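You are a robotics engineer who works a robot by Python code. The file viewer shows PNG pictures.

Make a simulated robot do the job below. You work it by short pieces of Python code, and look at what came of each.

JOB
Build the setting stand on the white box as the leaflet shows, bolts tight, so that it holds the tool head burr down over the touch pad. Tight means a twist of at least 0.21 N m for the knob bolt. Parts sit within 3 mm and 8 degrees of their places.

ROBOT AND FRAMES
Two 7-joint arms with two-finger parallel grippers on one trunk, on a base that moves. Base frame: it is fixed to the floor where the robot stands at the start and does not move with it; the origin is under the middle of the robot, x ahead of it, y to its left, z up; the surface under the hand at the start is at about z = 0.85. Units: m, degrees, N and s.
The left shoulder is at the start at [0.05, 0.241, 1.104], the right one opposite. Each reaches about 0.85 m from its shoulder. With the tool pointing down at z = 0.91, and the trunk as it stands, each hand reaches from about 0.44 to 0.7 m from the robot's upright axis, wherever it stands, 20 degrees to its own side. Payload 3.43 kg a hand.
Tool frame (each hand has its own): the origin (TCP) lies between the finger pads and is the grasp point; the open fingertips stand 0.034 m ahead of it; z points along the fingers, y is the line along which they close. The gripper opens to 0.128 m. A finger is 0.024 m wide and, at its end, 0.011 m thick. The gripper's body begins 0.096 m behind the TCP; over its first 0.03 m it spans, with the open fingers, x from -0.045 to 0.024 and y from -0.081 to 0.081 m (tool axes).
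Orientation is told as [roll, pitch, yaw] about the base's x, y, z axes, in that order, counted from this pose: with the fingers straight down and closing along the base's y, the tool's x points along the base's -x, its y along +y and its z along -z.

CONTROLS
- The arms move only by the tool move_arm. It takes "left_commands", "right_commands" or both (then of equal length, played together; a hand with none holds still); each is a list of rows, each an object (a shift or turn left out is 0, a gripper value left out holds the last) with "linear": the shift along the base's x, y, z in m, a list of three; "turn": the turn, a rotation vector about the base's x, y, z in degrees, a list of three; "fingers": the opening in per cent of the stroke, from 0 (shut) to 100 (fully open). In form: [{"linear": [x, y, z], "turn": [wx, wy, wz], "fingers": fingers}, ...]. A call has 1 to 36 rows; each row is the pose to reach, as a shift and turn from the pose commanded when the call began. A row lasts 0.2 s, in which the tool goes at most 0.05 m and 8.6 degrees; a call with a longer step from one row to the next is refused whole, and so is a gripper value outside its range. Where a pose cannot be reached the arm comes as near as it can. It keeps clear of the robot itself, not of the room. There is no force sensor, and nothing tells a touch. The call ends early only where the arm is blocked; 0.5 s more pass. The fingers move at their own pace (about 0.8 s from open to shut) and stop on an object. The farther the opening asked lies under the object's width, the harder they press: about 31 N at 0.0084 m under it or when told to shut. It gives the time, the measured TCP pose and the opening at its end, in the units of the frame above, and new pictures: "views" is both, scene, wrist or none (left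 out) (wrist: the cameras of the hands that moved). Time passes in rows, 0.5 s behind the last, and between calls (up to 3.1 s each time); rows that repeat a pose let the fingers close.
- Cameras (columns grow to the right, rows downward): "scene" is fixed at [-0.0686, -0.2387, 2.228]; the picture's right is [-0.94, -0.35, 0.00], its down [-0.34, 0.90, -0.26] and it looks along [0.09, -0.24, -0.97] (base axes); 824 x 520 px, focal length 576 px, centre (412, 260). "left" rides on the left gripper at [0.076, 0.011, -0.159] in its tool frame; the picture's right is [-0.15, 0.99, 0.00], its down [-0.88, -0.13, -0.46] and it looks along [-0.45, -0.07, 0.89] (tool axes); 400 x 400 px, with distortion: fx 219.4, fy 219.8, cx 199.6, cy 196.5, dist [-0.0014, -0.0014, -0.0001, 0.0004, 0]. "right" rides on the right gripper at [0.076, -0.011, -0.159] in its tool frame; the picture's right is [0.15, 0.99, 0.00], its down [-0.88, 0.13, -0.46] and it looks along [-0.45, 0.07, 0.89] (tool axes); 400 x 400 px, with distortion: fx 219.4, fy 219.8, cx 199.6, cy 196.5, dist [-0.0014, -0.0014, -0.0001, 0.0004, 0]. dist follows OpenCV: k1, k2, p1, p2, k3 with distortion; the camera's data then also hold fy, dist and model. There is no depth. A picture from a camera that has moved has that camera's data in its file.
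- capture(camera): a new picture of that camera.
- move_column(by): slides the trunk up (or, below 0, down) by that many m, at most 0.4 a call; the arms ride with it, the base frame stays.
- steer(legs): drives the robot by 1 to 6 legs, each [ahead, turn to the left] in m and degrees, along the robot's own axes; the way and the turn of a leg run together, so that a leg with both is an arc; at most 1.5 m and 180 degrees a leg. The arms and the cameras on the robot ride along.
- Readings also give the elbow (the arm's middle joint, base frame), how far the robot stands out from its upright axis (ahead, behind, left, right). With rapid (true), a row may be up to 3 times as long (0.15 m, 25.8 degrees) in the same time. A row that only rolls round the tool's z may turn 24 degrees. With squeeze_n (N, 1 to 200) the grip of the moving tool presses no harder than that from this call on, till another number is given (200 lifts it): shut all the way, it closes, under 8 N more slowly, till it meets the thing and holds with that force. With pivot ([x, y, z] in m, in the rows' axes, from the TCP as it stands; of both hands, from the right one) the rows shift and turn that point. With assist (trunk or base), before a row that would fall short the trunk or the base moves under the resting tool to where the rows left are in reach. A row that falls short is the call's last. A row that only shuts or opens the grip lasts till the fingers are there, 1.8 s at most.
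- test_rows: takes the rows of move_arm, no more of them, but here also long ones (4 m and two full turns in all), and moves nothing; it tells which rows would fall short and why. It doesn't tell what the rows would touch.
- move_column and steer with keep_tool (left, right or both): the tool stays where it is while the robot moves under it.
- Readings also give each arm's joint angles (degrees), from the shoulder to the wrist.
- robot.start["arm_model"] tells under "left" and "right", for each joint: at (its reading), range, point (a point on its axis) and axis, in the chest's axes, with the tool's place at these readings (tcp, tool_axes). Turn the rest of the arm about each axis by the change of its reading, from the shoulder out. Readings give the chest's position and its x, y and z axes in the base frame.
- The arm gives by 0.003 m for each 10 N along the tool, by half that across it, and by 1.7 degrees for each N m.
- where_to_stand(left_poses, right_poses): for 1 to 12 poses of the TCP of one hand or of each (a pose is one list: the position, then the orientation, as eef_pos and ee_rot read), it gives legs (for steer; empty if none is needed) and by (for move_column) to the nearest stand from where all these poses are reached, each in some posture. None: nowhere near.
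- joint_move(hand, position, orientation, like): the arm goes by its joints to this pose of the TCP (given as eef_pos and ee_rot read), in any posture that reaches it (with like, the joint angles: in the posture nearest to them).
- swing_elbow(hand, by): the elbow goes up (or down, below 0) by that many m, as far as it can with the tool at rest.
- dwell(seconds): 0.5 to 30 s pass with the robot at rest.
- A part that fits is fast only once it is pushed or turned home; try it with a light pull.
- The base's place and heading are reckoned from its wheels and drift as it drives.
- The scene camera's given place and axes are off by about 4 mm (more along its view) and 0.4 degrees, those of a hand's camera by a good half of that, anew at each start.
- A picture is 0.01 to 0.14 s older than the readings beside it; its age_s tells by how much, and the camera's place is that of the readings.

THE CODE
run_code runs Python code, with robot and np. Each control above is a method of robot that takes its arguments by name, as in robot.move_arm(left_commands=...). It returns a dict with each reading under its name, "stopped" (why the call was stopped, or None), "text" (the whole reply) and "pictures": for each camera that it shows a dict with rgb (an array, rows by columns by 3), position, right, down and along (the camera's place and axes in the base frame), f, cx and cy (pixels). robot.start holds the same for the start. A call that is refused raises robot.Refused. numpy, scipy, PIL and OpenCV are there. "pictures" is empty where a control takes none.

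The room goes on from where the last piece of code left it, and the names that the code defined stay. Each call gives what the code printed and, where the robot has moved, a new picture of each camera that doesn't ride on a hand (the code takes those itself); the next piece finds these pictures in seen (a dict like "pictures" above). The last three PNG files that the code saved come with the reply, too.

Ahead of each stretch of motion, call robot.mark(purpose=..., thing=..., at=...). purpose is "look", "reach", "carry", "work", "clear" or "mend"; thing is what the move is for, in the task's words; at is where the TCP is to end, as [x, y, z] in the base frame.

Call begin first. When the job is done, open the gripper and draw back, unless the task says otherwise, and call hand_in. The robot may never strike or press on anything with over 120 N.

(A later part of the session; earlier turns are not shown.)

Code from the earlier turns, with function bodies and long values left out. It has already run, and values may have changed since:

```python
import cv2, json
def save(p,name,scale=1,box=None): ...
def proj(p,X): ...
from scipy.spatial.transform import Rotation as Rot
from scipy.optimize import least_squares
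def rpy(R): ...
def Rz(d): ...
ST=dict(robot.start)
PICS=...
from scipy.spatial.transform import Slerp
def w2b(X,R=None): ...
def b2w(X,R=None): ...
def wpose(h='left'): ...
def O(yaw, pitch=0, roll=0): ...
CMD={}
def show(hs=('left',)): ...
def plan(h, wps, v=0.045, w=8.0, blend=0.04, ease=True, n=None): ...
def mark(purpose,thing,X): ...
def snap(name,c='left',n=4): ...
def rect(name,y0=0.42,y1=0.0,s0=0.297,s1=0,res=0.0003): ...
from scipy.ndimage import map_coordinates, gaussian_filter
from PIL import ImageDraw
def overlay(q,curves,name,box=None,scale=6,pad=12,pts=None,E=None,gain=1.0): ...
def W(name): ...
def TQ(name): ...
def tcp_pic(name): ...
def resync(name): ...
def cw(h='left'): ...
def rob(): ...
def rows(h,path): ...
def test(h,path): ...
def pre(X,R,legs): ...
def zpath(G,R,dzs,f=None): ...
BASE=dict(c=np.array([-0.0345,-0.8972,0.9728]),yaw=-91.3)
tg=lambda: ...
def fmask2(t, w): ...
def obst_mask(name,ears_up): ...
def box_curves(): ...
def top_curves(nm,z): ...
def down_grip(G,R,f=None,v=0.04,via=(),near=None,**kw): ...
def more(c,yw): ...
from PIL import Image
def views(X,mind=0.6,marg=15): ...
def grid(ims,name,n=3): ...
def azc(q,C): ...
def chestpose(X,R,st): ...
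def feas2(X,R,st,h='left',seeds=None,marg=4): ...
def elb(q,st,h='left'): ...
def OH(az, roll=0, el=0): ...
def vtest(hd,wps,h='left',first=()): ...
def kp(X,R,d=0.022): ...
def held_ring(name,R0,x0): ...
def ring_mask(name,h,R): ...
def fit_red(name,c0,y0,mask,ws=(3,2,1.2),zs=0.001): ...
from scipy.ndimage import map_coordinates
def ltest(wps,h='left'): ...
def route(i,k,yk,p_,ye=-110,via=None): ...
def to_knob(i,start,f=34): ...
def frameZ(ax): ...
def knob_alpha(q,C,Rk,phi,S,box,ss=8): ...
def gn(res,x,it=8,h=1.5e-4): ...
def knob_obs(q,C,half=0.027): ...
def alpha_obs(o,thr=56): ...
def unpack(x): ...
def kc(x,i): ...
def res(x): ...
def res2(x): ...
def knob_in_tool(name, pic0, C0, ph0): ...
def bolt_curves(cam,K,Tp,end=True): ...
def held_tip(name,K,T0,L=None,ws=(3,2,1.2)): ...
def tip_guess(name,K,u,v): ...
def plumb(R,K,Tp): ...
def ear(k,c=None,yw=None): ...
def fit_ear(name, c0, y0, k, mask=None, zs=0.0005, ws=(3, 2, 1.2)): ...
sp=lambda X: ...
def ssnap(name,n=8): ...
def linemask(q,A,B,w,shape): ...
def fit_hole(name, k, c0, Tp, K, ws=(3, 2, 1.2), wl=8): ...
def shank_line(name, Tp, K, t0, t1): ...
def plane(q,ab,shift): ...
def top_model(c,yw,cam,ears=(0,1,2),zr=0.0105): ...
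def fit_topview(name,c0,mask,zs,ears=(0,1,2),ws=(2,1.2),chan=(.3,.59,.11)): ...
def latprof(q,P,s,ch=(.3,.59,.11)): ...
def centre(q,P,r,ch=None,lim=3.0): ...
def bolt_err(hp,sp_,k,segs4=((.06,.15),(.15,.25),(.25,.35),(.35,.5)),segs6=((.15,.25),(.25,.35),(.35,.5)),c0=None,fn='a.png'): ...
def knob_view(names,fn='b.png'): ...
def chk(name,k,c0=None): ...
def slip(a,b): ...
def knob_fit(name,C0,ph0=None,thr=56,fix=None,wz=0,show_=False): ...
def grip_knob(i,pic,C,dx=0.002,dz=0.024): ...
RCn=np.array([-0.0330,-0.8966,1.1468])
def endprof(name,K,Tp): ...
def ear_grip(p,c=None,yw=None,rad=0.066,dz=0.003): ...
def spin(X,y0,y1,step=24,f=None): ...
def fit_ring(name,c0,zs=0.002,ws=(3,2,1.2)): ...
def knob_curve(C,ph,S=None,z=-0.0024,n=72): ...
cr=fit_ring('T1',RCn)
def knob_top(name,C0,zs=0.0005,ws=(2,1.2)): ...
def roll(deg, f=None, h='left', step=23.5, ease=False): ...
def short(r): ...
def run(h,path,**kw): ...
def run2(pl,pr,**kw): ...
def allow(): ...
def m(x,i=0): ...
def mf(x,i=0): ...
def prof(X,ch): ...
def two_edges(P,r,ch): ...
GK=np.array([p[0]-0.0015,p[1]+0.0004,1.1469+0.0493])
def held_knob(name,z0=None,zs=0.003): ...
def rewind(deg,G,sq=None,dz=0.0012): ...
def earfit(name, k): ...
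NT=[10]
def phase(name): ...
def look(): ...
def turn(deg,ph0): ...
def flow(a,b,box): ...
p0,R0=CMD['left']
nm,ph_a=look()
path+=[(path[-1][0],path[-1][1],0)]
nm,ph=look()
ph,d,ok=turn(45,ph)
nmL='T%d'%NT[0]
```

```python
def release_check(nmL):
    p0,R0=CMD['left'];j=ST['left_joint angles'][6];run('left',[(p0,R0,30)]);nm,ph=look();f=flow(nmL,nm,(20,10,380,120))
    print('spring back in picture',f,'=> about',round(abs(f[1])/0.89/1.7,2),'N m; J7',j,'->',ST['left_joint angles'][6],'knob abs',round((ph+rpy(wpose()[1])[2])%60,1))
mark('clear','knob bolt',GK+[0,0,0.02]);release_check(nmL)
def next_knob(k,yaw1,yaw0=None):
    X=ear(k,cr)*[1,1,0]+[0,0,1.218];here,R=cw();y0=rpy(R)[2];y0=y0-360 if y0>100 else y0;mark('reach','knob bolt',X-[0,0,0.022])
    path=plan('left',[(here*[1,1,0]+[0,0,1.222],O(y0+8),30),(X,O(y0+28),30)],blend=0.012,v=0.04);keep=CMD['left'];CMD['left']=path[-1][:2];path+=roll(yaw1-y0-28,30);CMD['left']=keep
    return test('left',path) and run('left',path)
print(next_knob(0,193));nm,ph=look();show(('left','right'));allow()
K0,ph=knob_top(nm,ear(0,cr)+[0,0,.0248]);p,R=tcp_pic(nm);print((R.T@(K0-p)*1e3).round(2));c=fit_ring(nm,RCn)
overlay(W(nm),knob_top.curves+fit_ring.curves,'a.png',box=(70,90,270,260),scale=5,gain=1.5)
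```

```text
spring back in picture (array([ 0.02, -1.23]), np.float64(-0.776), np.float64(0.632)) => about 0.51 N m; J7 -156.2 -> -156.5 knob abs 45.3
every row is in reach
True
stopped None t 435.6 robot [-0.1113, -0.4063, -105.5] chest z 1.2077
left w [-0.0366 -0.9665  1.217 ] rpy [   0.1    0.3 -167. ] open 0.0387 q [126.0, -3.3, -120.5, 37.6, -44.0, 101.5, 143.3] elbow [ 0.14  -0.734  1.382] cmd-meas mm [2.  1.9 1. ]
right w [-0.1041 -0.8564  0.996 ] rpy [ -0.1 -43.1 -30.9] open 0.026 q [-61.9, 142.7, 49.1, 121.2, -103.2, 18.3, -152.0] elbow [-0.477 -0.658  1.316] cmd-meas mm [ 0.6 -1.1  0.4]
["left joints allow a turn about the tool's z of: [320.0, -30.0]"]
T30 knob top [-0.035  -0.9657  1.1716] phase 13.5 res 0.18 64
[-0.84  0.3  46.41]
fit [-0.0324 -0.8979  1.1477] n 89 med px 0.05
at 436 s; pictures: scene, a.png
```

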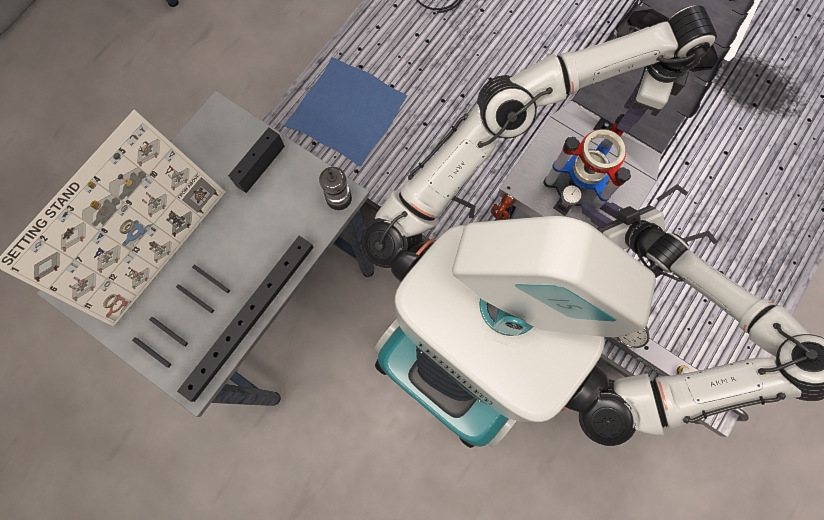

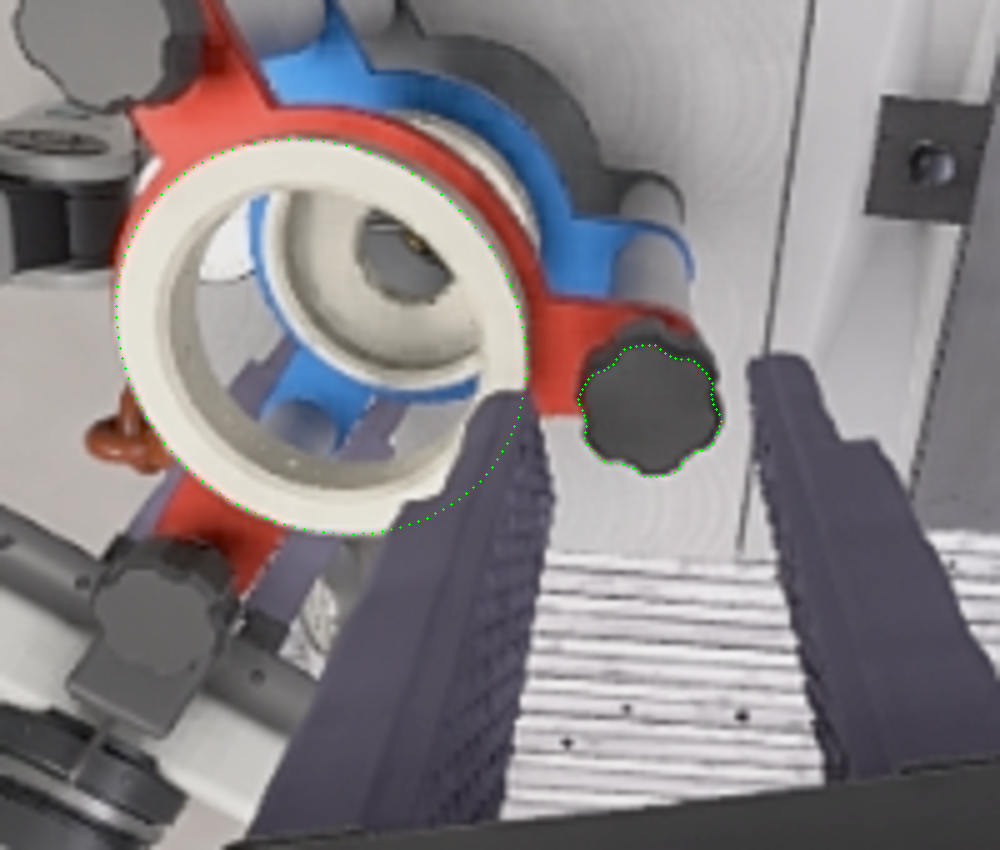

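```python
def cam_shift(a,b):
    # 6-dof move of the hand between two pictures, from the big table and the box top
    q=W(a);A,B=[gaussian_filter(PICS[k]['p']['rgb'].astype(float).mean(2),0.7) for k in (a,b)];v,u=np.mgrid[4:300:2,4:396:2];u=u.ravel();v=v.ravel()
    d=np.outer((u+.5-q['cx'])/q['f'],q['right'])+np.outer((v+.5-q['cy'])/q['f'],q['down'])+np.array(q['along']);o=np.array(q['position']);at=lambda z:o+d*((z-o[2])/np.minimum(d[:,2],-1e-3))[:,None]
    Pb,Pt=at(.9594),at(.625);inb=(abs(Pb[:,0]+.034)<.135)&(Pb[:,1]<-.795)&(Pb[:,1]>-.985);nb=(abs(Pb[:,0]+.034)<.2)&(Pb[:,1]<-.72)
    st=np.zeros(len(u),bool)
    for z in np.arange(.96,1.18,.02): st|=np.hypot(*(at(z)[:,:2]-BASE['c'][:2]).T)<.1
    ok=~st&~fmask2(TQ(a),0.028)[v,u]&~fmask2(TQ(a),0.04)[v,u]&(inb|(~nb&(Pt[:,1]<-.72)&(abs(Pt[:,0])<.7)&(Pt[:,1]>-1.6)&(Pt[:,0]>-0.05)))
    P=np.where(inb[:,None],Pb,Pt)[ok];uv0=proj(q,P);I0=map_coordinates(A,(uv0-.5)[:,::-1].T,order=1);c=tcp_pic(a)[0]
    def f(x):
        uv=proj(q,(P-c-x[3:6]/1e3)@Rot.from_rotvec(np.radians(x[:3])).as_matrix()+c);return np.r_[map_coordinates(B,(uv-.5)[:,::-1].T,order=1)*x[6]+x[7]-I0,x[3:6]*3]
    x=least_squares(f,[.01,.01,.01,.01,.01,.01,1,0],loss='soft_l1',f_scale=4).x;print(a,b,'turn deg',x[:3].round(2),'shift mm',x[3:6].round(2),'n',ok.sum(),'=> twist',round(abs(x[2])/1.7,2),'N m');return x
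cam_shift('T25','T26');cam_shift('T28','T29');cam_shift('T19','T20');cam_shift('T19','T26');cam_shift('T15','T19')
for k in ('T25','T26','T28','T29'): print(k,rpy(tcp_pic(k)[1]).round(2),tcp_pic(k)[0])
```

```text
T25 T26 turn deg [ 0.03  0.01 -0.12] shift mm [ 0.09 -0.05  0.22] n 5440 => twist 0.07 N m
T28 T29 turn deg [-0.23  0.23 -0.76] shift mm [-0.81  1.46 -0.17] n 5588 => twist 0.45 N m
T19 T20 turn deg [ 0.03  0.01 -0.  ] shift mm [ 0.25 -0.05  0.19] n 5342 => twist 0.0 N m
T19 T26 turn deg [ 0.15 -0.01  0.15] shift mm [ 0.54  0.28 -0.2 ] n 5342 => twist 0.09 N m
T15 T19 turn deg [ 0.03 -0.25  0.11] shift mm [ 0.01  0.45 -0.11] n 5346 => twist 0.06 N m
T25 [   0.11    0.09 -138.43] [ 0.0268 -0.8643  1.1955]
T26 [   0.11    0.12 -138.51] [ 0.0267 -0.8643  1.1954]
T28 [  -0.04    0.4  -135.79] [ 0.0257 -0.8633  1.1951]
T29 [  -0.02    0.13 -136.46] [ 0.0253 -0.8624  1.1955]
at 436 s; pictures: none, as the robot has not moved
```

```python
def start_knob(nm,K,zp,yaw):
    global GK
    resync(nm);p,R=tcp_pic(nm);h=R.T@(K-p);GK=p+R@[h[0]+0.0013,h[1],0];GK[2]=zp+0.0493;RV=O(yaw);mark('work','knob bolt',GK)
    return run('left',zpath(GK,RV,[0.010,0.0],30)+zpath(GK,RV,[0.0],0)+zpath(GK,RV,[-0.0012],0),squeeze_n=200)
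def rundown(n,deg):
    for i in range(n):
        if i: 
            if not rewind(deg,GK): return False
        nm,ph=look();ph,d,ok=turn(deg,ph)
        if not ok or abs(d)>5: return False
    return True
TOT=[0];print(start_knob(nm,K0,1.1473,199));print(rundown(2,328));show(('left','right'))
grid([overlay(W('T%d'%k),[],None,box=(160,135,240,215),scale=6,gain=1.8) for k in range(NT[0]-3,NT[0]+1)],'a.png',4)
```

```text
True
T32 total 328 slip -0.4 lag deg -0.34 z 1.1943 w 0.0286 J7 -170.2 right [-0.1041 -0.8564  0.9961] [ -0.  -43.1 -30.9]
T34 total 656 slip -0.0 lag deg -0.14 z 1.1952 w 0.0285 J7 -169.7 right [-0.104  -0.8564  0.996 ] [ -0.  -43.1 -30.9]
True
stopped None t 448.7 robot [-0.1113, -0.4063, -105.5] chest z 1.2085
left w [-0.0362 -0.967   1.1952] rpy [  -0.1   -0.3 -129.1] open 0.0285 q [113.5, 2.6, -88.7, 44.4, -74.6, 107.9, -169.7] elbow [ 0.169 -0.767  1.332] cmd-meas mm [2.2 1.5 0.2]
right w [-0.104  -0.8564  0.996 ] rpy [ -0.  -43.1 -30.9] open 0.026 q [-61.9, 142.7, 49.1, 121.2, -103.1, 18.2, -152.0] elbow [-0.477 -0.658  1.316] cmd-meas mm [ 0.5 -1.1  0.4]
at 449 s; pictures: scene, a.png
```

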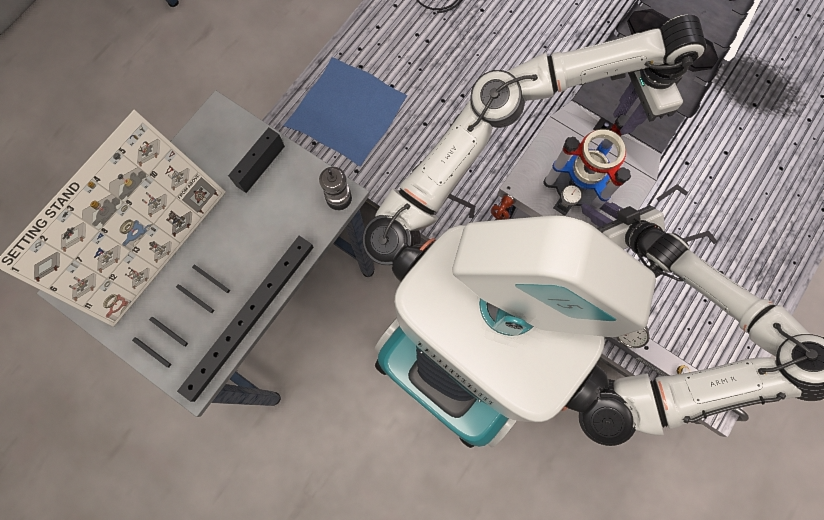

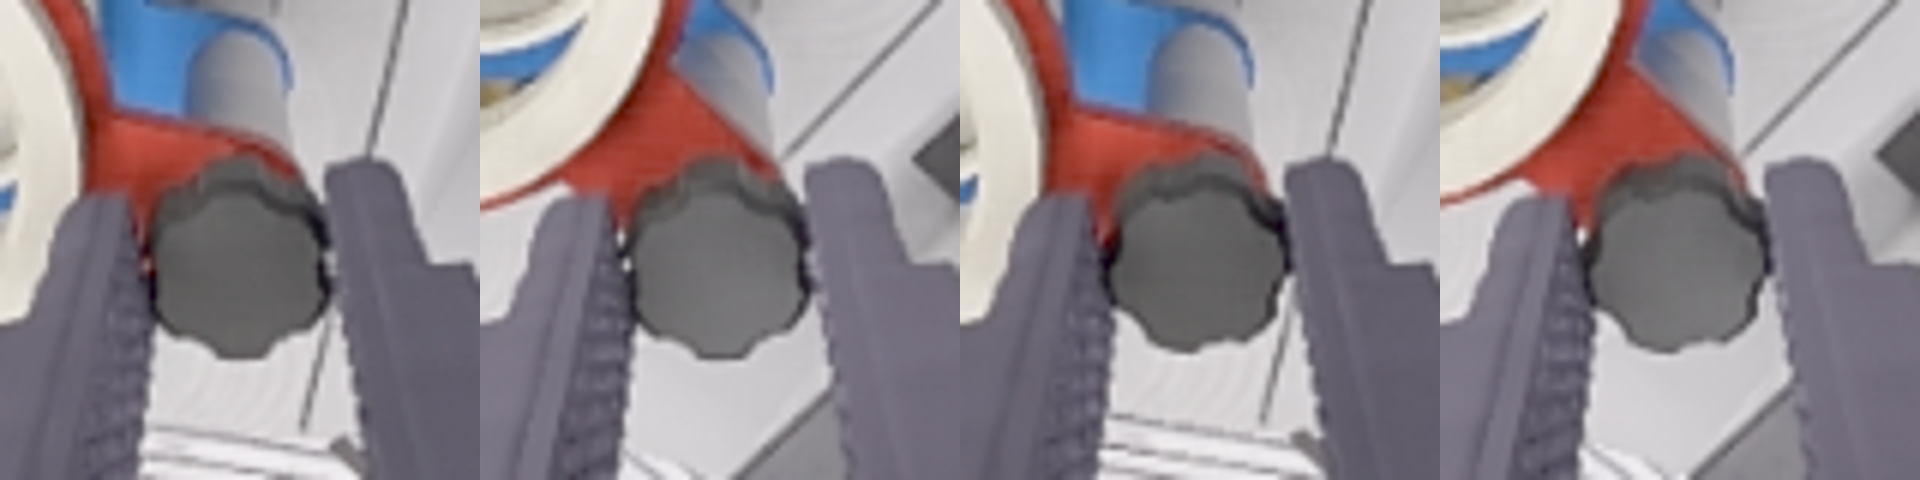

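```python
def turn(deg,ph0,step=23.5):
    ok=run('left',roll(-deg,step=step));nm,ph=look();d=(ph-ph0+30)%60-30;TOT[0]+=deg
    p,R=wpose();lag=(rpy(R)[2]-rpy(cw()[1])[2]+180)%360-180
    print(nm,'total',TOT[0],'slip',round(d,1),'lag deg',round(lag,2),'z',p[2].round(4),'w',ST['left_width'],'J7',ST['left_joint angles'][6],'right',wpose('right')[0].round(4),rpy(wpose('right')[1]).round(1));return ph,d,ok
def finish(deg):
    if not rewind(deg,GK): return
    nm,ph=look();ph,d,ok=turn(deg-95,ph)
    if ok and abs(d)<5: ph,d,ok=turn(95,ph,step=14)
    return d
if rewind(328,GK) and rundown(2,328): d=finish(328)
grid([overlay(W('T%d'%k),[],None,box=(160,135,240,215),scale=6,gain=1.8) for k in range(NT[0]-3,NT[0]+1)],'a.png',4)
```

```text
T36 total 984 slip 0.3 lag deg 0.06 z 1.1948 w 0.0284 J7 -169.9 right [-0.104  -0.8564  0.996 ] [ -0.  -43.1 -30.9]
T38 total 1312 slip -0.6 lag deg -0.04 z 1.1956 w 0.0283 J7 -169.7 right [-0.104  -0.8564  0.9961] [ -0.  -43.1 -30.9]
T40 total 1545 slip -18.8 lag deg 0.66 z 1.1949 w 0.0287 J7 -75.3 right [-0.104  -0.8563  0.996 ] [ -0.1 -43.1 -31. ]
at 471 s; pictures: scene, a.png
```

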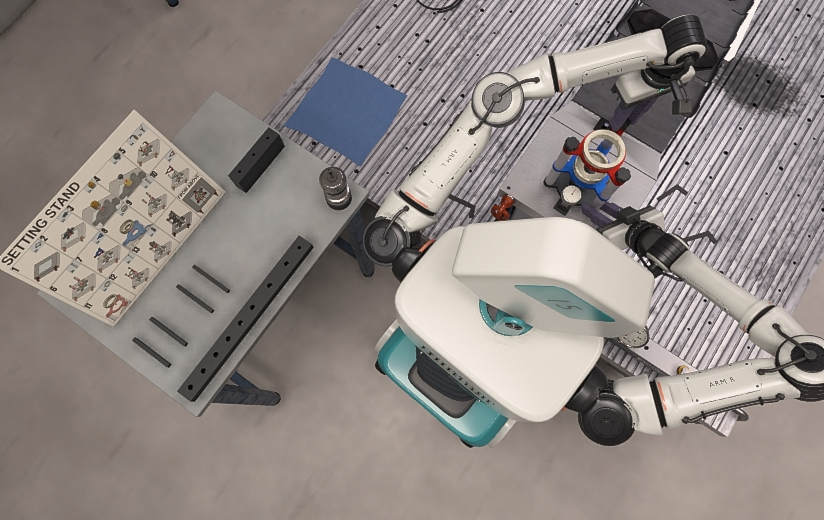

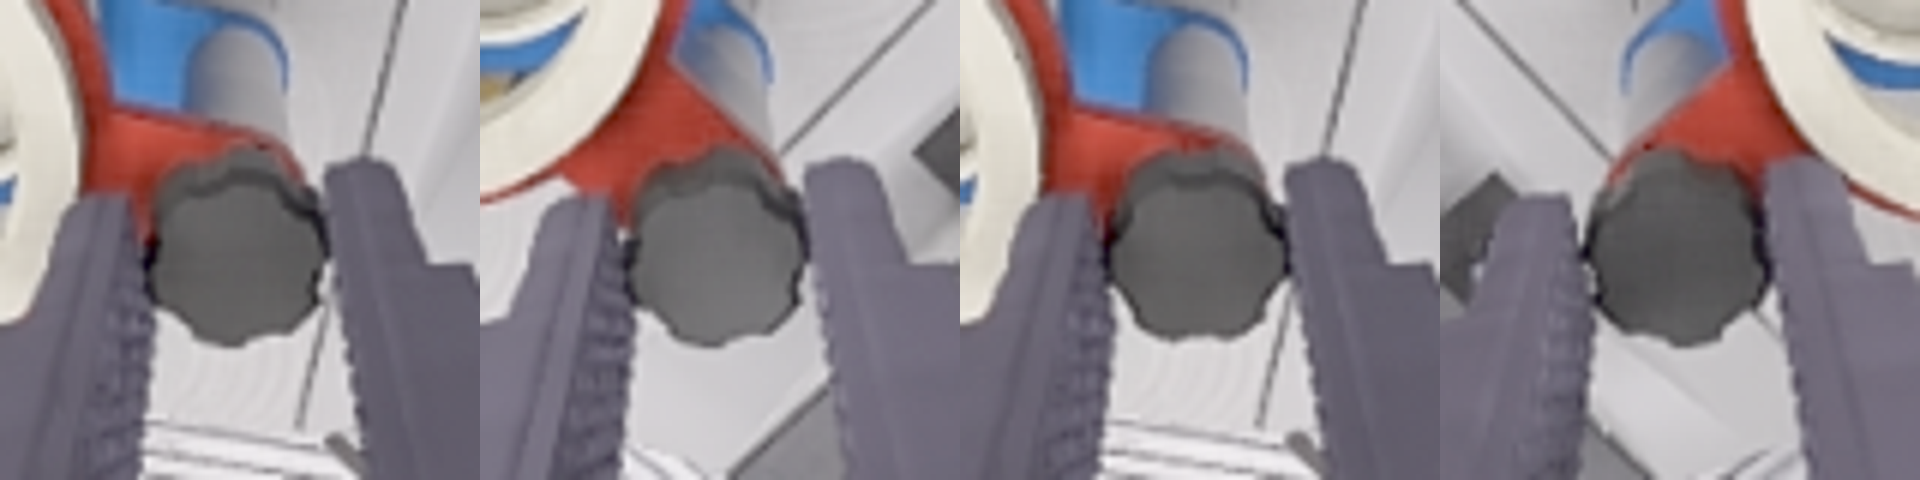

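```python
def release_check():
    nmL='T%d'%NT[0];p0,R0=CMD['left'];j=ST['left_joint angles'][6];run('left',[(p0,R0,30)]);nm,ph=look();x=cam_shift(nmL,nm)
    print('yaw',rpy(tcp_pic(nmL)[1])[2].round(2),'->',rpy(tcp_pic(nm)[1])[2].round(2),'J7',j,'->',ST['left_joint angles'][6]);return abs(x[2])/1.7
mark('clear','knob bolt',GK+[0,0,0.02]);tq=release_check()
if tq>0.3:
    print(next_knob(2,183));nm,ph=look();show(('left','right'));allow()
    K2,ph=knob_top(nm,ear(2,cr)+[0,0,.0248]);p,R=tcp_pic(nm);print((R.T@(K2-p)*1e3).round(2));c=fit_ring(nm,RCn)
    overlay(W(nm),knob_top.curves+fit_ring.curves,'a.png',box=(100,30,300,230),scale=5,gain=1.5)
```

```text
T40 T41 turn deg [-0.    0.03 -0.59] shift mm [0.04 0.05 0.03] n 582 => twist 0.35 N m
yaw -33.41 -> -33.96 J7 -75.3 -> -75.8
every row is in reach
True
stopped None t 474.8 robot [-0.1113, -0.4063, -105.5] chest z 1.2064
left w [-0.0925 -0.8621  1.2174] rpy [  -0.1   -0.4 -176.9] open 0.0383 q [141.9, -3.2, -125.6, 64.8, -28.2, 88.4, 147.4] elbow [ 0.146 -0.681  1.444] cmd-meas mm [1.2 0.7 0.6]
right w [-0.104  -0.8563  0.996 ] rpy [ -0.  -43.1 -31. ] open 0.026 q [-61.6, 142.7, 49.0, 121.3, -102.7, 18.2, -152.2] elbow [-0.479 -0.659  1.318] cmd-meas mm [ 0.5 -1.2  0.4]
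["left joints allow a turn about the tool's z of: [340.0, -30.0]"]
T42 knob top [-0.0915 -0.8627  1.1716] phase 8.5 res 0.16 64
[-0.97  0.33 45.39]
fit [-0.032  -0.8981  1.1467] n 120 med px 0.08
at 475 s; pictures: scene, a.png
```

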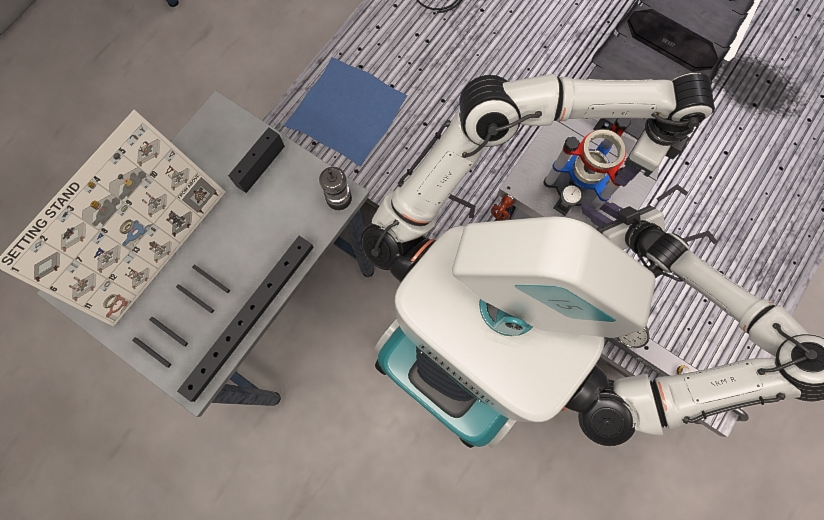

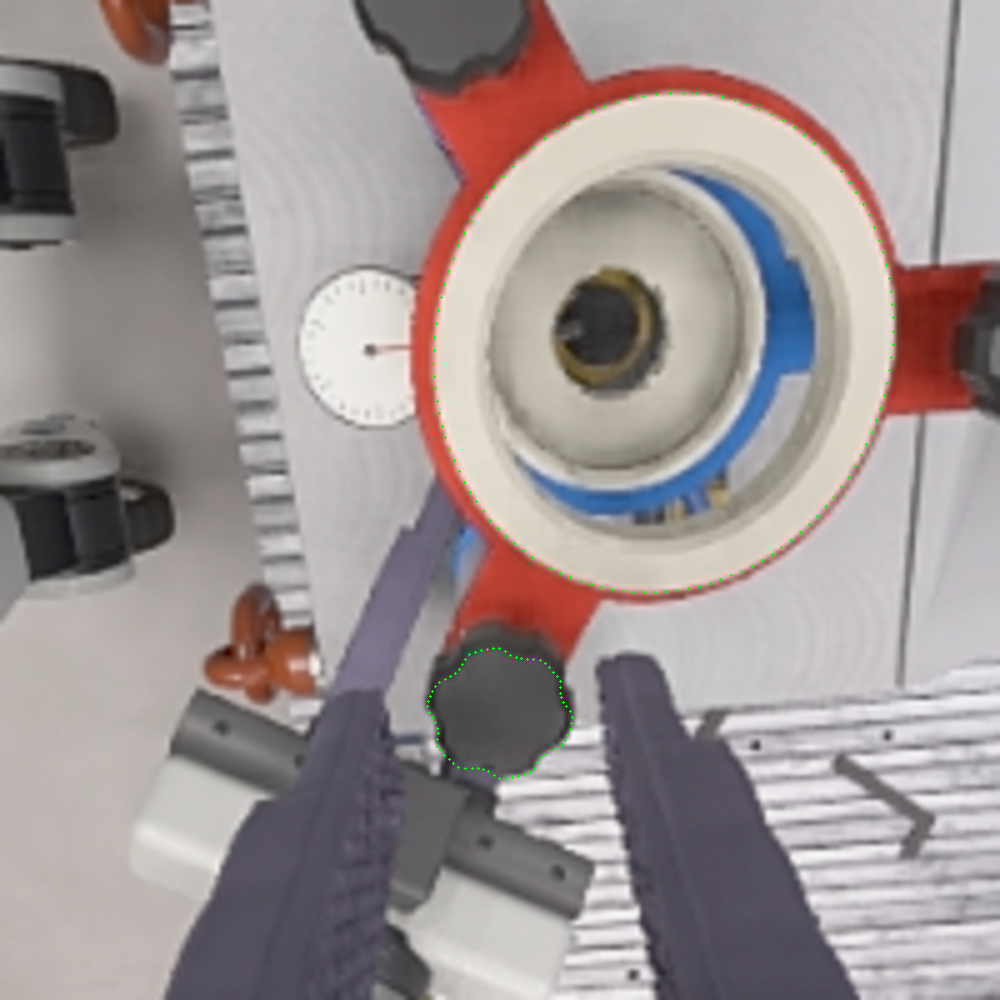

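```python
TOT=[0];print(start_knob(nm,K2,1.1469,187))
if rundown(4,328) and rewind(328,GK):
    nm,ph=look()
    for a,s_ in ((141,23.5),(94,19),(93,19)):
        ph,d,ok=turn(a,ph,s_)
        if not ok or abs(d)>5: break
show(('left','right'))
grid([overlay(W('T%d'%k),[],None,box=(160,135,240,215),scale=6,gain=1.8) for k in range(NT[0]-3,NT[0]+1)],'a.png',4)
```

```text
True
T44 total 328 slip -0.2 lag deg -0.24 z 1.1957 w 0.0289 J7 -157.6 right [-0.104  -0.8563  0.996 ] [ -0.  -43.1 -31. ]
T46 total 656 slip -3.1 lag deg -0.24 z 1.196 w 0.0284 J7 -158.3 right [-0.104  -0.8563  0.996 ] [ -0.  -43.1 -31. ]
T48 total 984 slip 0.6 lag deg -0.34 z 1.195 w 0.0288 J7 -157.8 right [-0.104  -0.8563  0.996 ] [ -0.  -43.1 -31. ]
T50 total 1312 slip 1.0 lag deg 0.26 z 1.1959 w 0.0288 J7 -157.6 right [-0.104  -0.8563  0.996 ] [ -0.  -43.1 -31. ]
T52 total 1453 slip -0.1 lag deg -0.14 z 1.1951 w 0.0285 J7 22.4 right [-0.104  -0.8563  0.996 ] [ -0.  -43.1 -31. ]
T53 total 1547 slip -27.5 lag deg 0.06 z 1.1969 w 0.0288 J7 -66.6 right [-0.104  -0.8563  0.996 ] [ -0.  -43.1 -31. ]
stopped None t 509.7 robot [-0.1113, -0.4063, -105.5] chest z 1.2054
left w [-0.0922 -0.8619  1.1969] rpy [  0.    0.5 -47.9] open 0.0288 q [119.9, 4.3, -91.0, 67.9, -62.0, 101.8, -66.6] elbow [ 0.178 -0.753  1.363] cmd-meas mm [ 2.3 -0.8 -1.9]
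right w [-0.104  -0.8563  0.996 ] rpy [ -0.  -43.1 -31. ] open 0.026 q [-61.5, 142.8, 49.0, 121.3, -102.5, 18.2, -152.2] elbow [-0.477 -0.659  1.318] cmd-meas mm [ 0.5 -1.2  0.4]
at 510 s; pictures: scene, a.png
```

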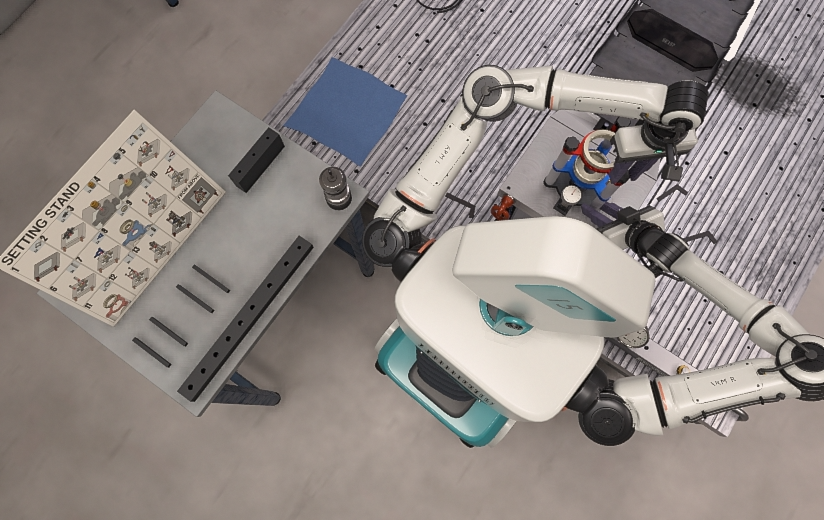

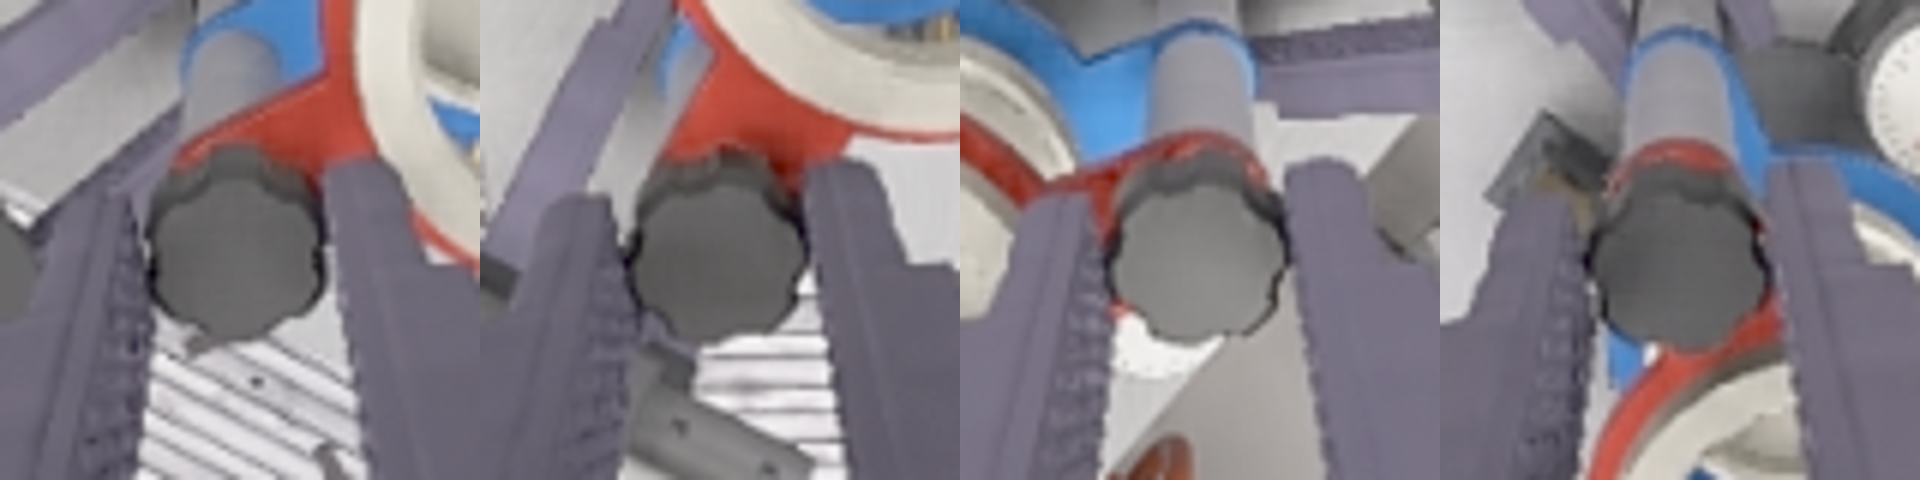

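```python
ph0abs=(ph+rpy(wpose()[1])[2])%60
ph,d,ok=turn(14,ph,5);print('knob abs',round(ph0abs,1),'->',round((ph+rpy(wpose()[1])[2])%60,1))
mark('clear','knob bolt',GK+[0,0,0.02]);tq=release_check();show(('left','right'))
save(W('T%d'%NT[0]),'a.png',2.5)
```

```text
T54 total 1561 slip 13.8 lag deg 0.26 z 1.1969 w 0.0288 J7 -80.0 right [-0.1041 -0.8562  0.996 ] [ -0.  -43.1 -31. ]
knob abs 21.1 -> 21.2
T54 T55 turn deg [-0.04  0.01 -0.65] shift mm [ 0.16  0.29 -0.38] n 2048 => twist 0.38 N m
yaw -61.85 -> -62.33 J7 -80.0 -> -80.5
stopped None t 511.4 robot [-0.1113, -0.4063, -105.5] chest z 1.2054
left w [-0.0919 -0.8621  1.197 ] rpy [  0.1   0.5 -62.3] open 0.0385 q [118.7, 4.3, -89.1, 67.8, -63.7, 103.0, -80.5] elbow [ 0.18  -0.755  1.354] cmd-meas mm [ 2.  -0.6 -2. ]
right w [-0.104  -0.8561  0.996 ] rpy [ -0.  -43.1 -31. ] open 0.026 q [-61.5, 142.8, 49.0, 121.3, -102.5, 18.2, -152.2] elbow [-0.475 -0.655  1.316] cmd-meas mm [ 0.5 -1.3  0.4]
at 511 s; pictures: scene, a.png
```

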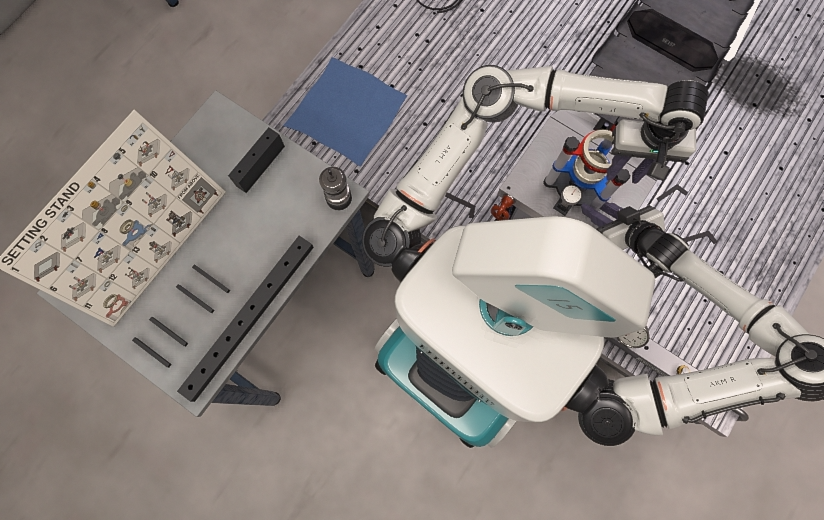

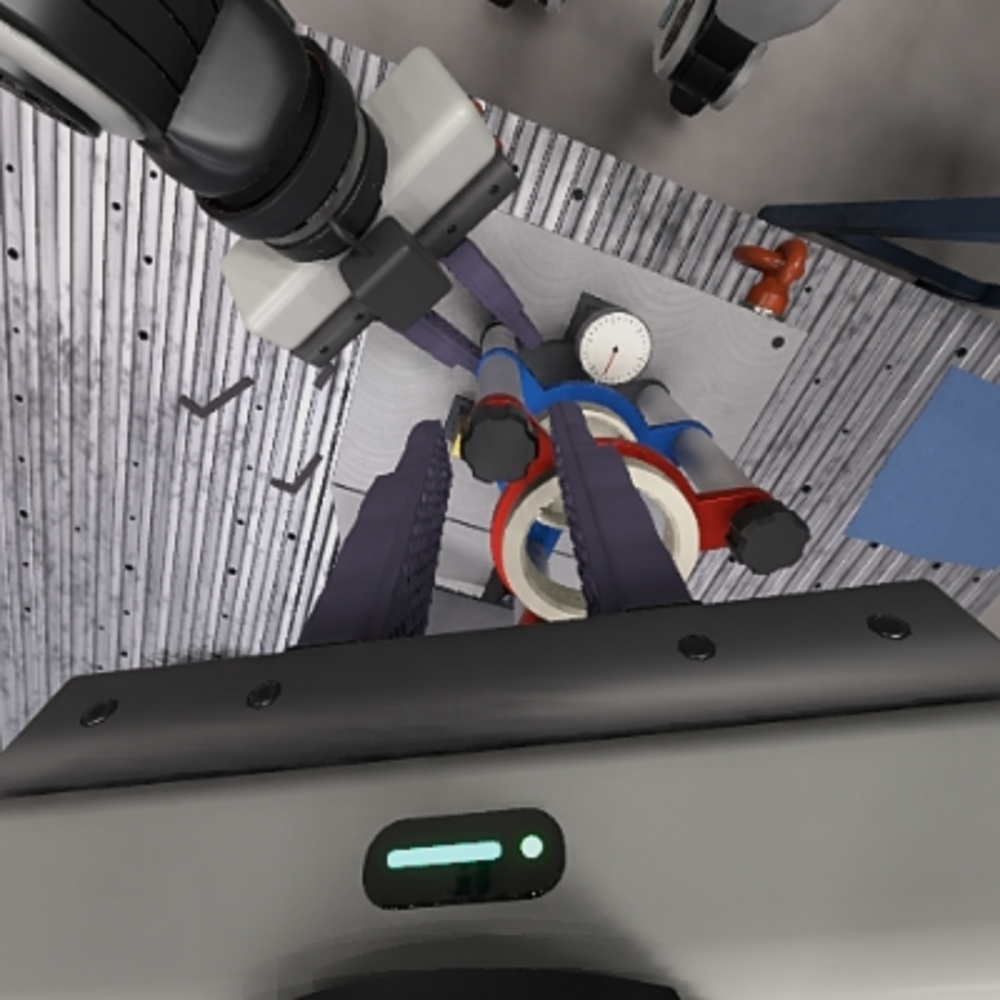

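```python
HC=np.array([0.4455,-0.5775,0.8495])
def upright(name,C,z0,z1,w=0.055,res=0.0003,gain=1.3):
    q=W(name);d=(q['position']-C)*[1,1,0];d/=np.linalg.norm(d);v=np.cross([0,0,1.],d);ss=np.arange(-w,w,res);zz=np.arange(z1,z0,-res)
    X=C+ss[None,:,None]*v+zz[:,None,None]*np.array([0,0,1.]);uv=proj(q,X.reshape(-1,3)).reshape(len(zz),len(ss),2).astype(np.float32)-0.5
    im=cv2.remap(q['rgb'],uv[...,0],uv[...,1],cv2.INTER_CUBIC);im=Image.fromarray((255*(im/255.)**(1/gain)).astype(np.uint8));dr=ImageDraw.Draw(im)
    for z in np.arange(np.ceil(z0*50)/50,z1,0.02): y=(z1-z)/res;dr.line([0,y,14,y],fill=(255,0,0));dr.text((16,y-5),'%d'%round(z*1e3),fill=(255,0,0))
    for s in (-.03,0,.03): dr.line([(s+w)/res,0,(s+w)/res,12],fill=(0,255,0))
    r=q['position']-C-[0,0,.07];dr.text((60,15),'%s el %d'%(name,np.degrees(np.arctan2(r[2],np.hypot(*r[:2])))),fill=(0,0,255));return im
vs=views(HC+[0,0,.07],marg=5);print(vs)
names=[v[0] for v in vs if v[0] in ('C1','L1','Q4','Q3','N4','R0','R1','S','P1','U3','U4','U5','Q5','K1','K2','K3')]
grid([upright(k,HC,-0.06,0.22,res=0.0004) for k in names],'a.png',6)
grid([Image.fromarray(rect(k,y0=0.26,y1=0.085,s0=0.095,s1=0.0,res=0.00016)) for k in ('K2','K3')],'b.png',1)
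```

```text
[('A2', 0.3, 200, 186, 37, 93), ('H2', 0.49, 107, 20, 68, 50), ('T36', 0.62, 209, 64, 38, -141), ('T38', 0.62, 207, 91, 38, -141), ('T34', 0.63, 211, 19, 38, -141), ('P1', 1.14, 173, 8, 75, 102), ('H1', 1.32, 167, 61, 81, 50), ('R0', 1.85, 21, 107, 52, 119), ('C1', 1.89, 302, 196, 53, -146), ('Y1', 2.27, 253, 253, 38, 10), ('T22', 2.42, 15, 231, 38, -138), ('S', 2.43, 335, 187, 66, 144), ('S2', 2.43, 335, 187, 66, 144), ('S3', 2.43, 335, 187, 66, 144), ('S1', 2.43, 335, 187, 66, 144), ('S4', 2.43, 335, 187, 66, 144), ('S5', 2.43, 335, 187, 66, 144), ('S6', 2.43, 335, 187, 66, 144), ('S7', 2.43, 335, 187, 66, 144), ('S8', 2.43, 335, 187, 66, 144), ('S9', 2.43, 335, 187, 66, 144), ('T3r', 2.59, 387, 230, 12, -165), ('Q5', 2.64, 41, 288, 32, -140), ('Q4', 2.67, 42, 286, 33, -140), ('U3', 2.69, 41, 286, 36, -142), ('T13', 2.79, 98, 285, 37, -141), ('T17', 2.8, 99, 285, 37, -141), ('L1', 2.81, 178, 199, 61, 118), ('Q3', 2.81, 51, 274, 35, -140), ('T2r', 2.82, 377, 212, 15, -168), ('N4', 2.89, 350, 285, 22, -154), ('M3', 2.89, 274, 287, 38, -148), ('R1', 3.03, 249, 227, 52, 168)]
at 511 s; pictures: a.png, b.png
```

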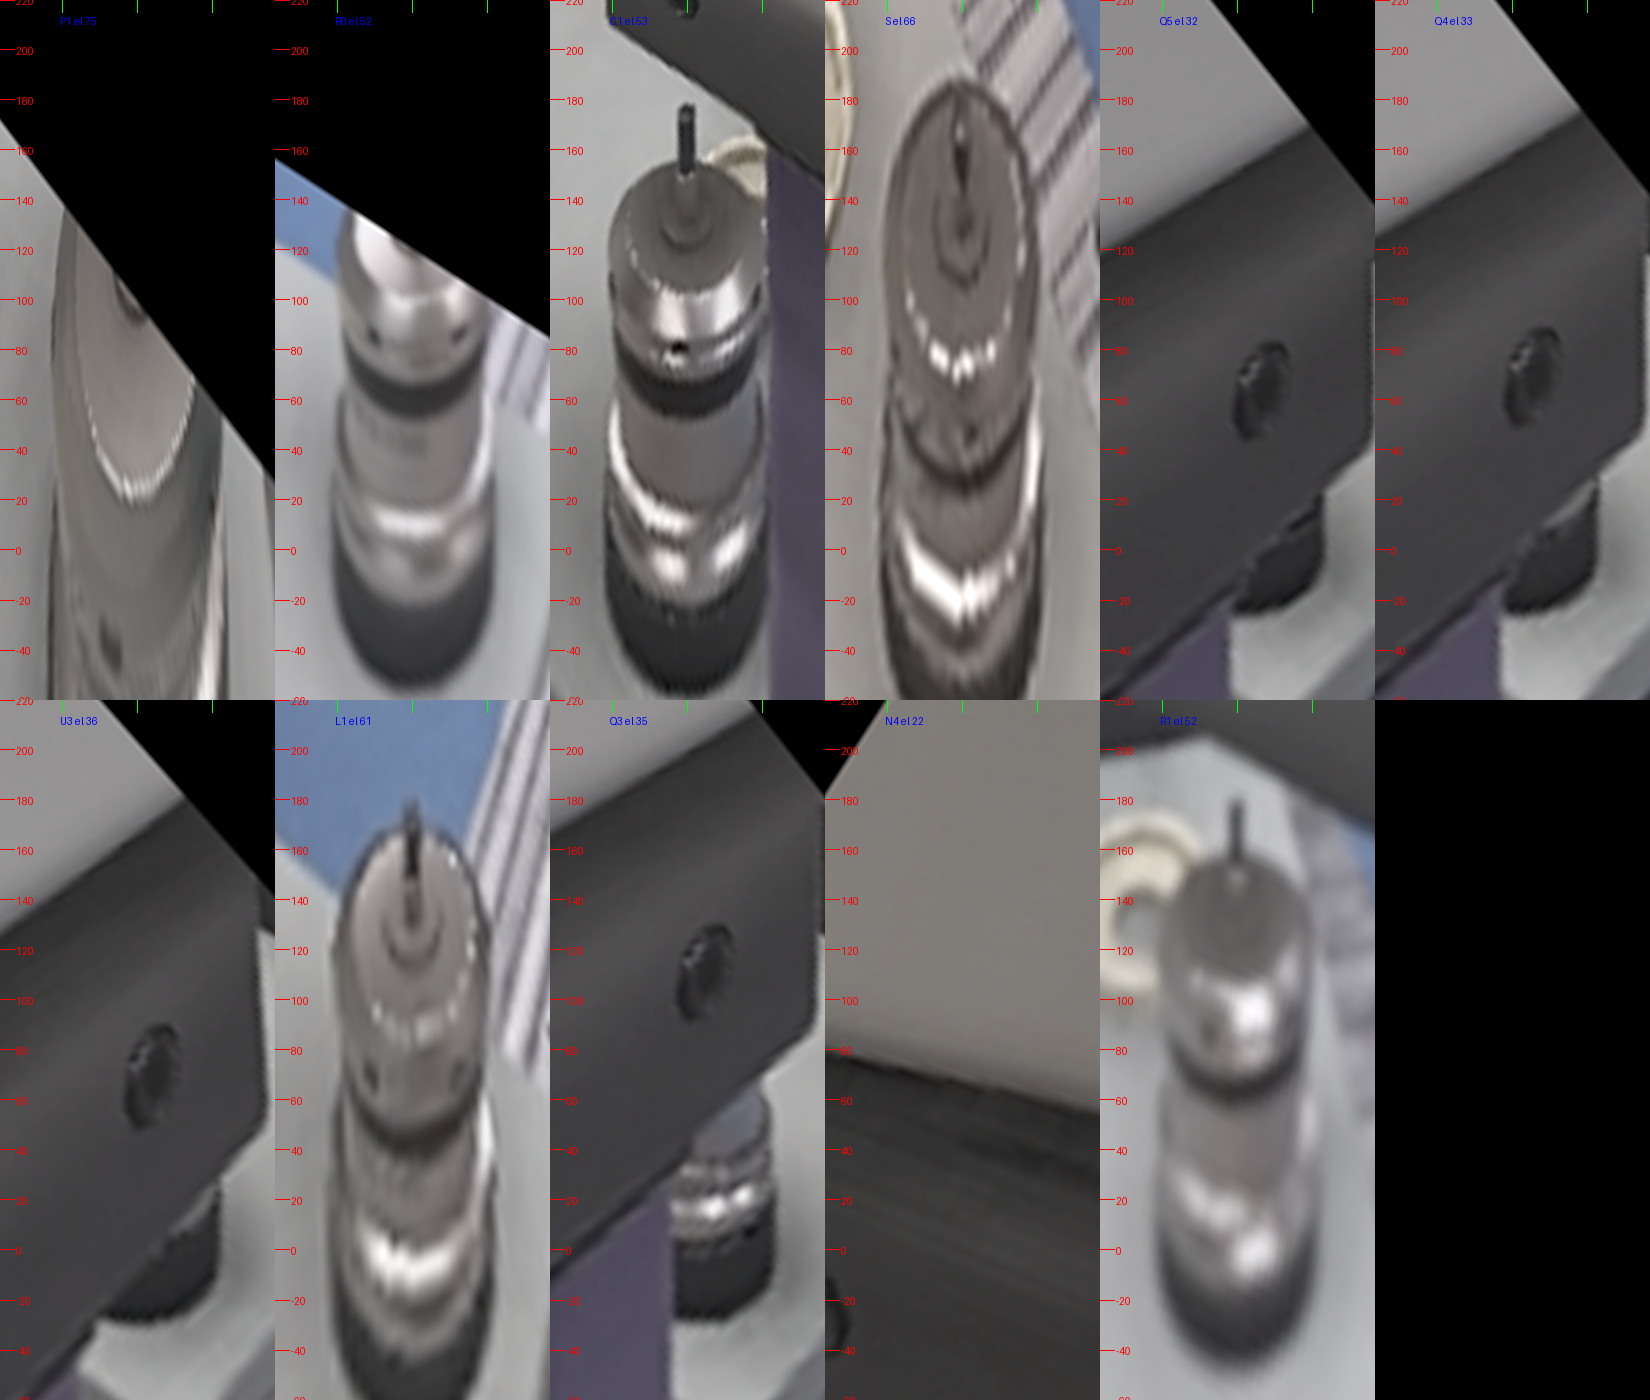

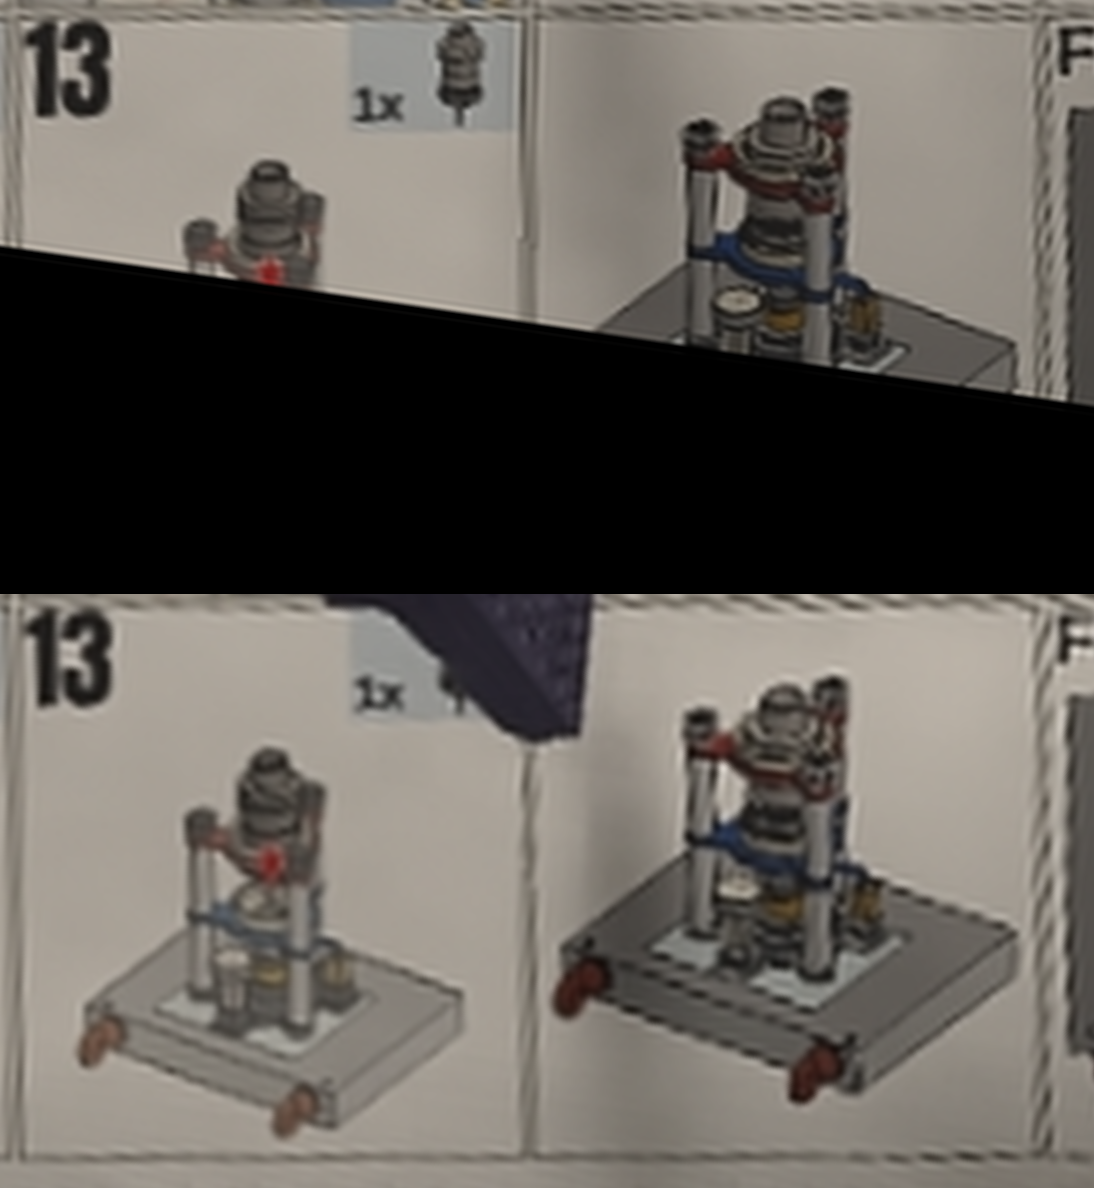

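```python
def at(h,X,R): return pre(np.array(X,float),R,[[0,float((h-rob()[2])/1.01)]])
def dense(wps,h='left',n=34): 
    return plan(h,wps,v=0.15,w=25,blend=0.0,ease=False,n=None) if False else None
def coarse(wps,h='left',v=0.13,w=28):
    p0,R0=b2w(*CMD[h]);out=[];idx=[]
    for j,(X,R) in enumerate(wps):
        a=np.degrees(Rot.from_matrix(R@R0.T).magnitude());n=max(1,int(np.ceil(max(np.linalg.norm(X-p0)/v,a/w))));sl=Slerp([0,1],Rot.from_matrix([R0,R]))
        for i in range(1,n+1): out.append((*w2b(p0+(X-p0)*i/n,sl(i/n).as_matrix()),None));idx.append(j)
        p0,R0=np.array(X),R
    t=robot.test_rows(**{h+'_commands':rows(h,out)})['text']
    if t.startswith('every'): return 'ok'
    import re
    r=[int(x) for x in re.findall(r'\d+',t.split('(')[0])];return 'legs %s %s'%(sorted({idx[i-1] for i in r}),t[t.find('('):][:110])
here,Rh=cw();HG=HC+[0,0,0.078];SC=np.array([-0.0325,-0.8975,1.29])
for h in (-50,-35,-20):
  for az in (-75,-50,-25):
    for sgn in (1,-1):
      Rg=OH(az,180);Rm=OH(az,180+90*sgn);Rp=OH(-165,0);d=Rg[:,2]
      wps=[(here+[0,0,0.04],Rh),at(h,HG-d*0.10+[0,0,0.32],O(az+180,0)) if False else at(h,HG-d*0.05+[0,0,0.32],O(az-0,45)@Rz(90)),at(h,HG-d*0.11+[0,0,0.1],Rg),at(h,HG-d*0.11,Rg),at(h,HG,Rg),at(h,HG+[0,0,0.2],Rg),at(h,HG+[0,0,0.25],Rm),at(h,HG+[0,0,0.3],OH(az,0)),at(-95,SC,Rp)]
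      try: print(h,az,sgn,coarse(wps,w=32))
      except Exception as e: print(h,az,sgn,str(e)[:100])
```

```text
-50 -75 1 legs [1, 2, 3, 4, 5, 6, 7, 8] (row 5: joint 6, 7 at its end (1 is at the shoulder); short by 0.032 m and 16.0 degrees; another posture of th
-50 -75 -1 legs [1, 2, 3, 4, 5, 6, 7] (row 5: joint 6, 7 at its end (1 is at the shoulder); short by 0.032 m and 16.0 degrees; another posture of th
-50 -50 1 legs [1, 2, 3, 4, 5, 6, 7, 8] (row 5: joint 7 at its end (1 is at the shoulder); short by 0.049 m and 22.0 degrees; another posture of the a
-50 -50 -1 legs [1, 2, 3, 4, 5, 6, 7, 8] (row 5: joint 7 at its end (1 is at the shoulder); short by 0.049 m and 22.0 degrees; another posture of the a
-50 -25 1 legs [2, 3, 4, 5, 6, 7, 8] (row 7: joint 4 at its end (1 is at the shoulder); short by 0.049 m and 22.0 degrees; another posture of the a
-50 -25 -1 legs [2, 3, 4, 5, 6, 7, 8] (row 7: joint 4 at its end (1 is at the shoulder); short by 0.049 m and 22.0 degrees; another posture of the a
-35 -75 1 legs [1, 2, 3, 4, 5, 6, 7] (row 6: joint 7 at its end (1 is at the shoulder); short by 0.032 m and 29.0 degrees; another posture of the a
-35 -75 -1 legs [1, 2, 3, 4, 5, 6, 7, 8] (row 6: joint 7 at its end (1 is at the shoulder); short by 0.032 m and 29.0 degrees; another posture of the a
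-35 -50 1 legs [1, 2, 3, 4, 5, 6, 7, 8] (row 6: joint 7 at its end (1 is at the shoulder); short by 0.036 m and 30.0 degrees; another posture of the a
-35 -50 -1 legs [1, 2, 3, 4, 5, 6, 7, 8] (row 6: joint 7 at its end (1 is at the shoulder); short by 0.036 m and 30.0 degrees; another posture of the a
-35 -25 1 legs [1, 2, 3, 4, 5, 6, 7, 8] (row 5: joint 7 at its end (1 is at the shoulder); short by 0.006 m and 5.0 degrees; another posture of the ar
-35 -25 -1 legs [1, 2, 3, 4, 5, 6, 8] (row 5: joint 7 at its end (1 is at the shoulder); short by 0.006 m and 5.0 degrees; another posture of the ar
-20 -75 1 legs [1, 2, 3, 4, 5, 6, 7] (row 5: joint 7 at its end (1 is at the shoulder); short by 0.001 m and 7.0 degrees; another posture of the ar
-20 -75 -1 legs [1, 2, 3, 4, 5, 6, 7] (row 5: joint 7 at its end (1 is at the shoulder); short by 0.001 m and 7.0 degrees; another posture of the ar
-20 -50 1 legs [1, 2, 3, 4, 5, 6, 7, 8] (row 5: joint 7 at its end (1 is at the shoulder); short by 0.003 m and 9.0 degrees; another posture of the ar
-20 -50 -1 legs [1, 2, 3, 4, 5, 6, 7, 8] (row 5: joint 7 at its end (1 is at the shoulder); short by 0.003 m and 9.0 degrees; another posture of the ar
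-20 -25 1 legs [1, 2, 3, 4, 5, 6, 7, 8] (row 6: joint 7 at its end (1 is at the shoulder); short by 0.001 m and 14.0 degrees; another posture of the a
-20 -25 -1 legs [1, 2, 3, 4, 5, 6, 8] (row 6: joint 7 at its end (1 is at the shoulder); short by 0.001 m and 14.0 degrees; another posture of the a
at 511 s; pictures: scene
```

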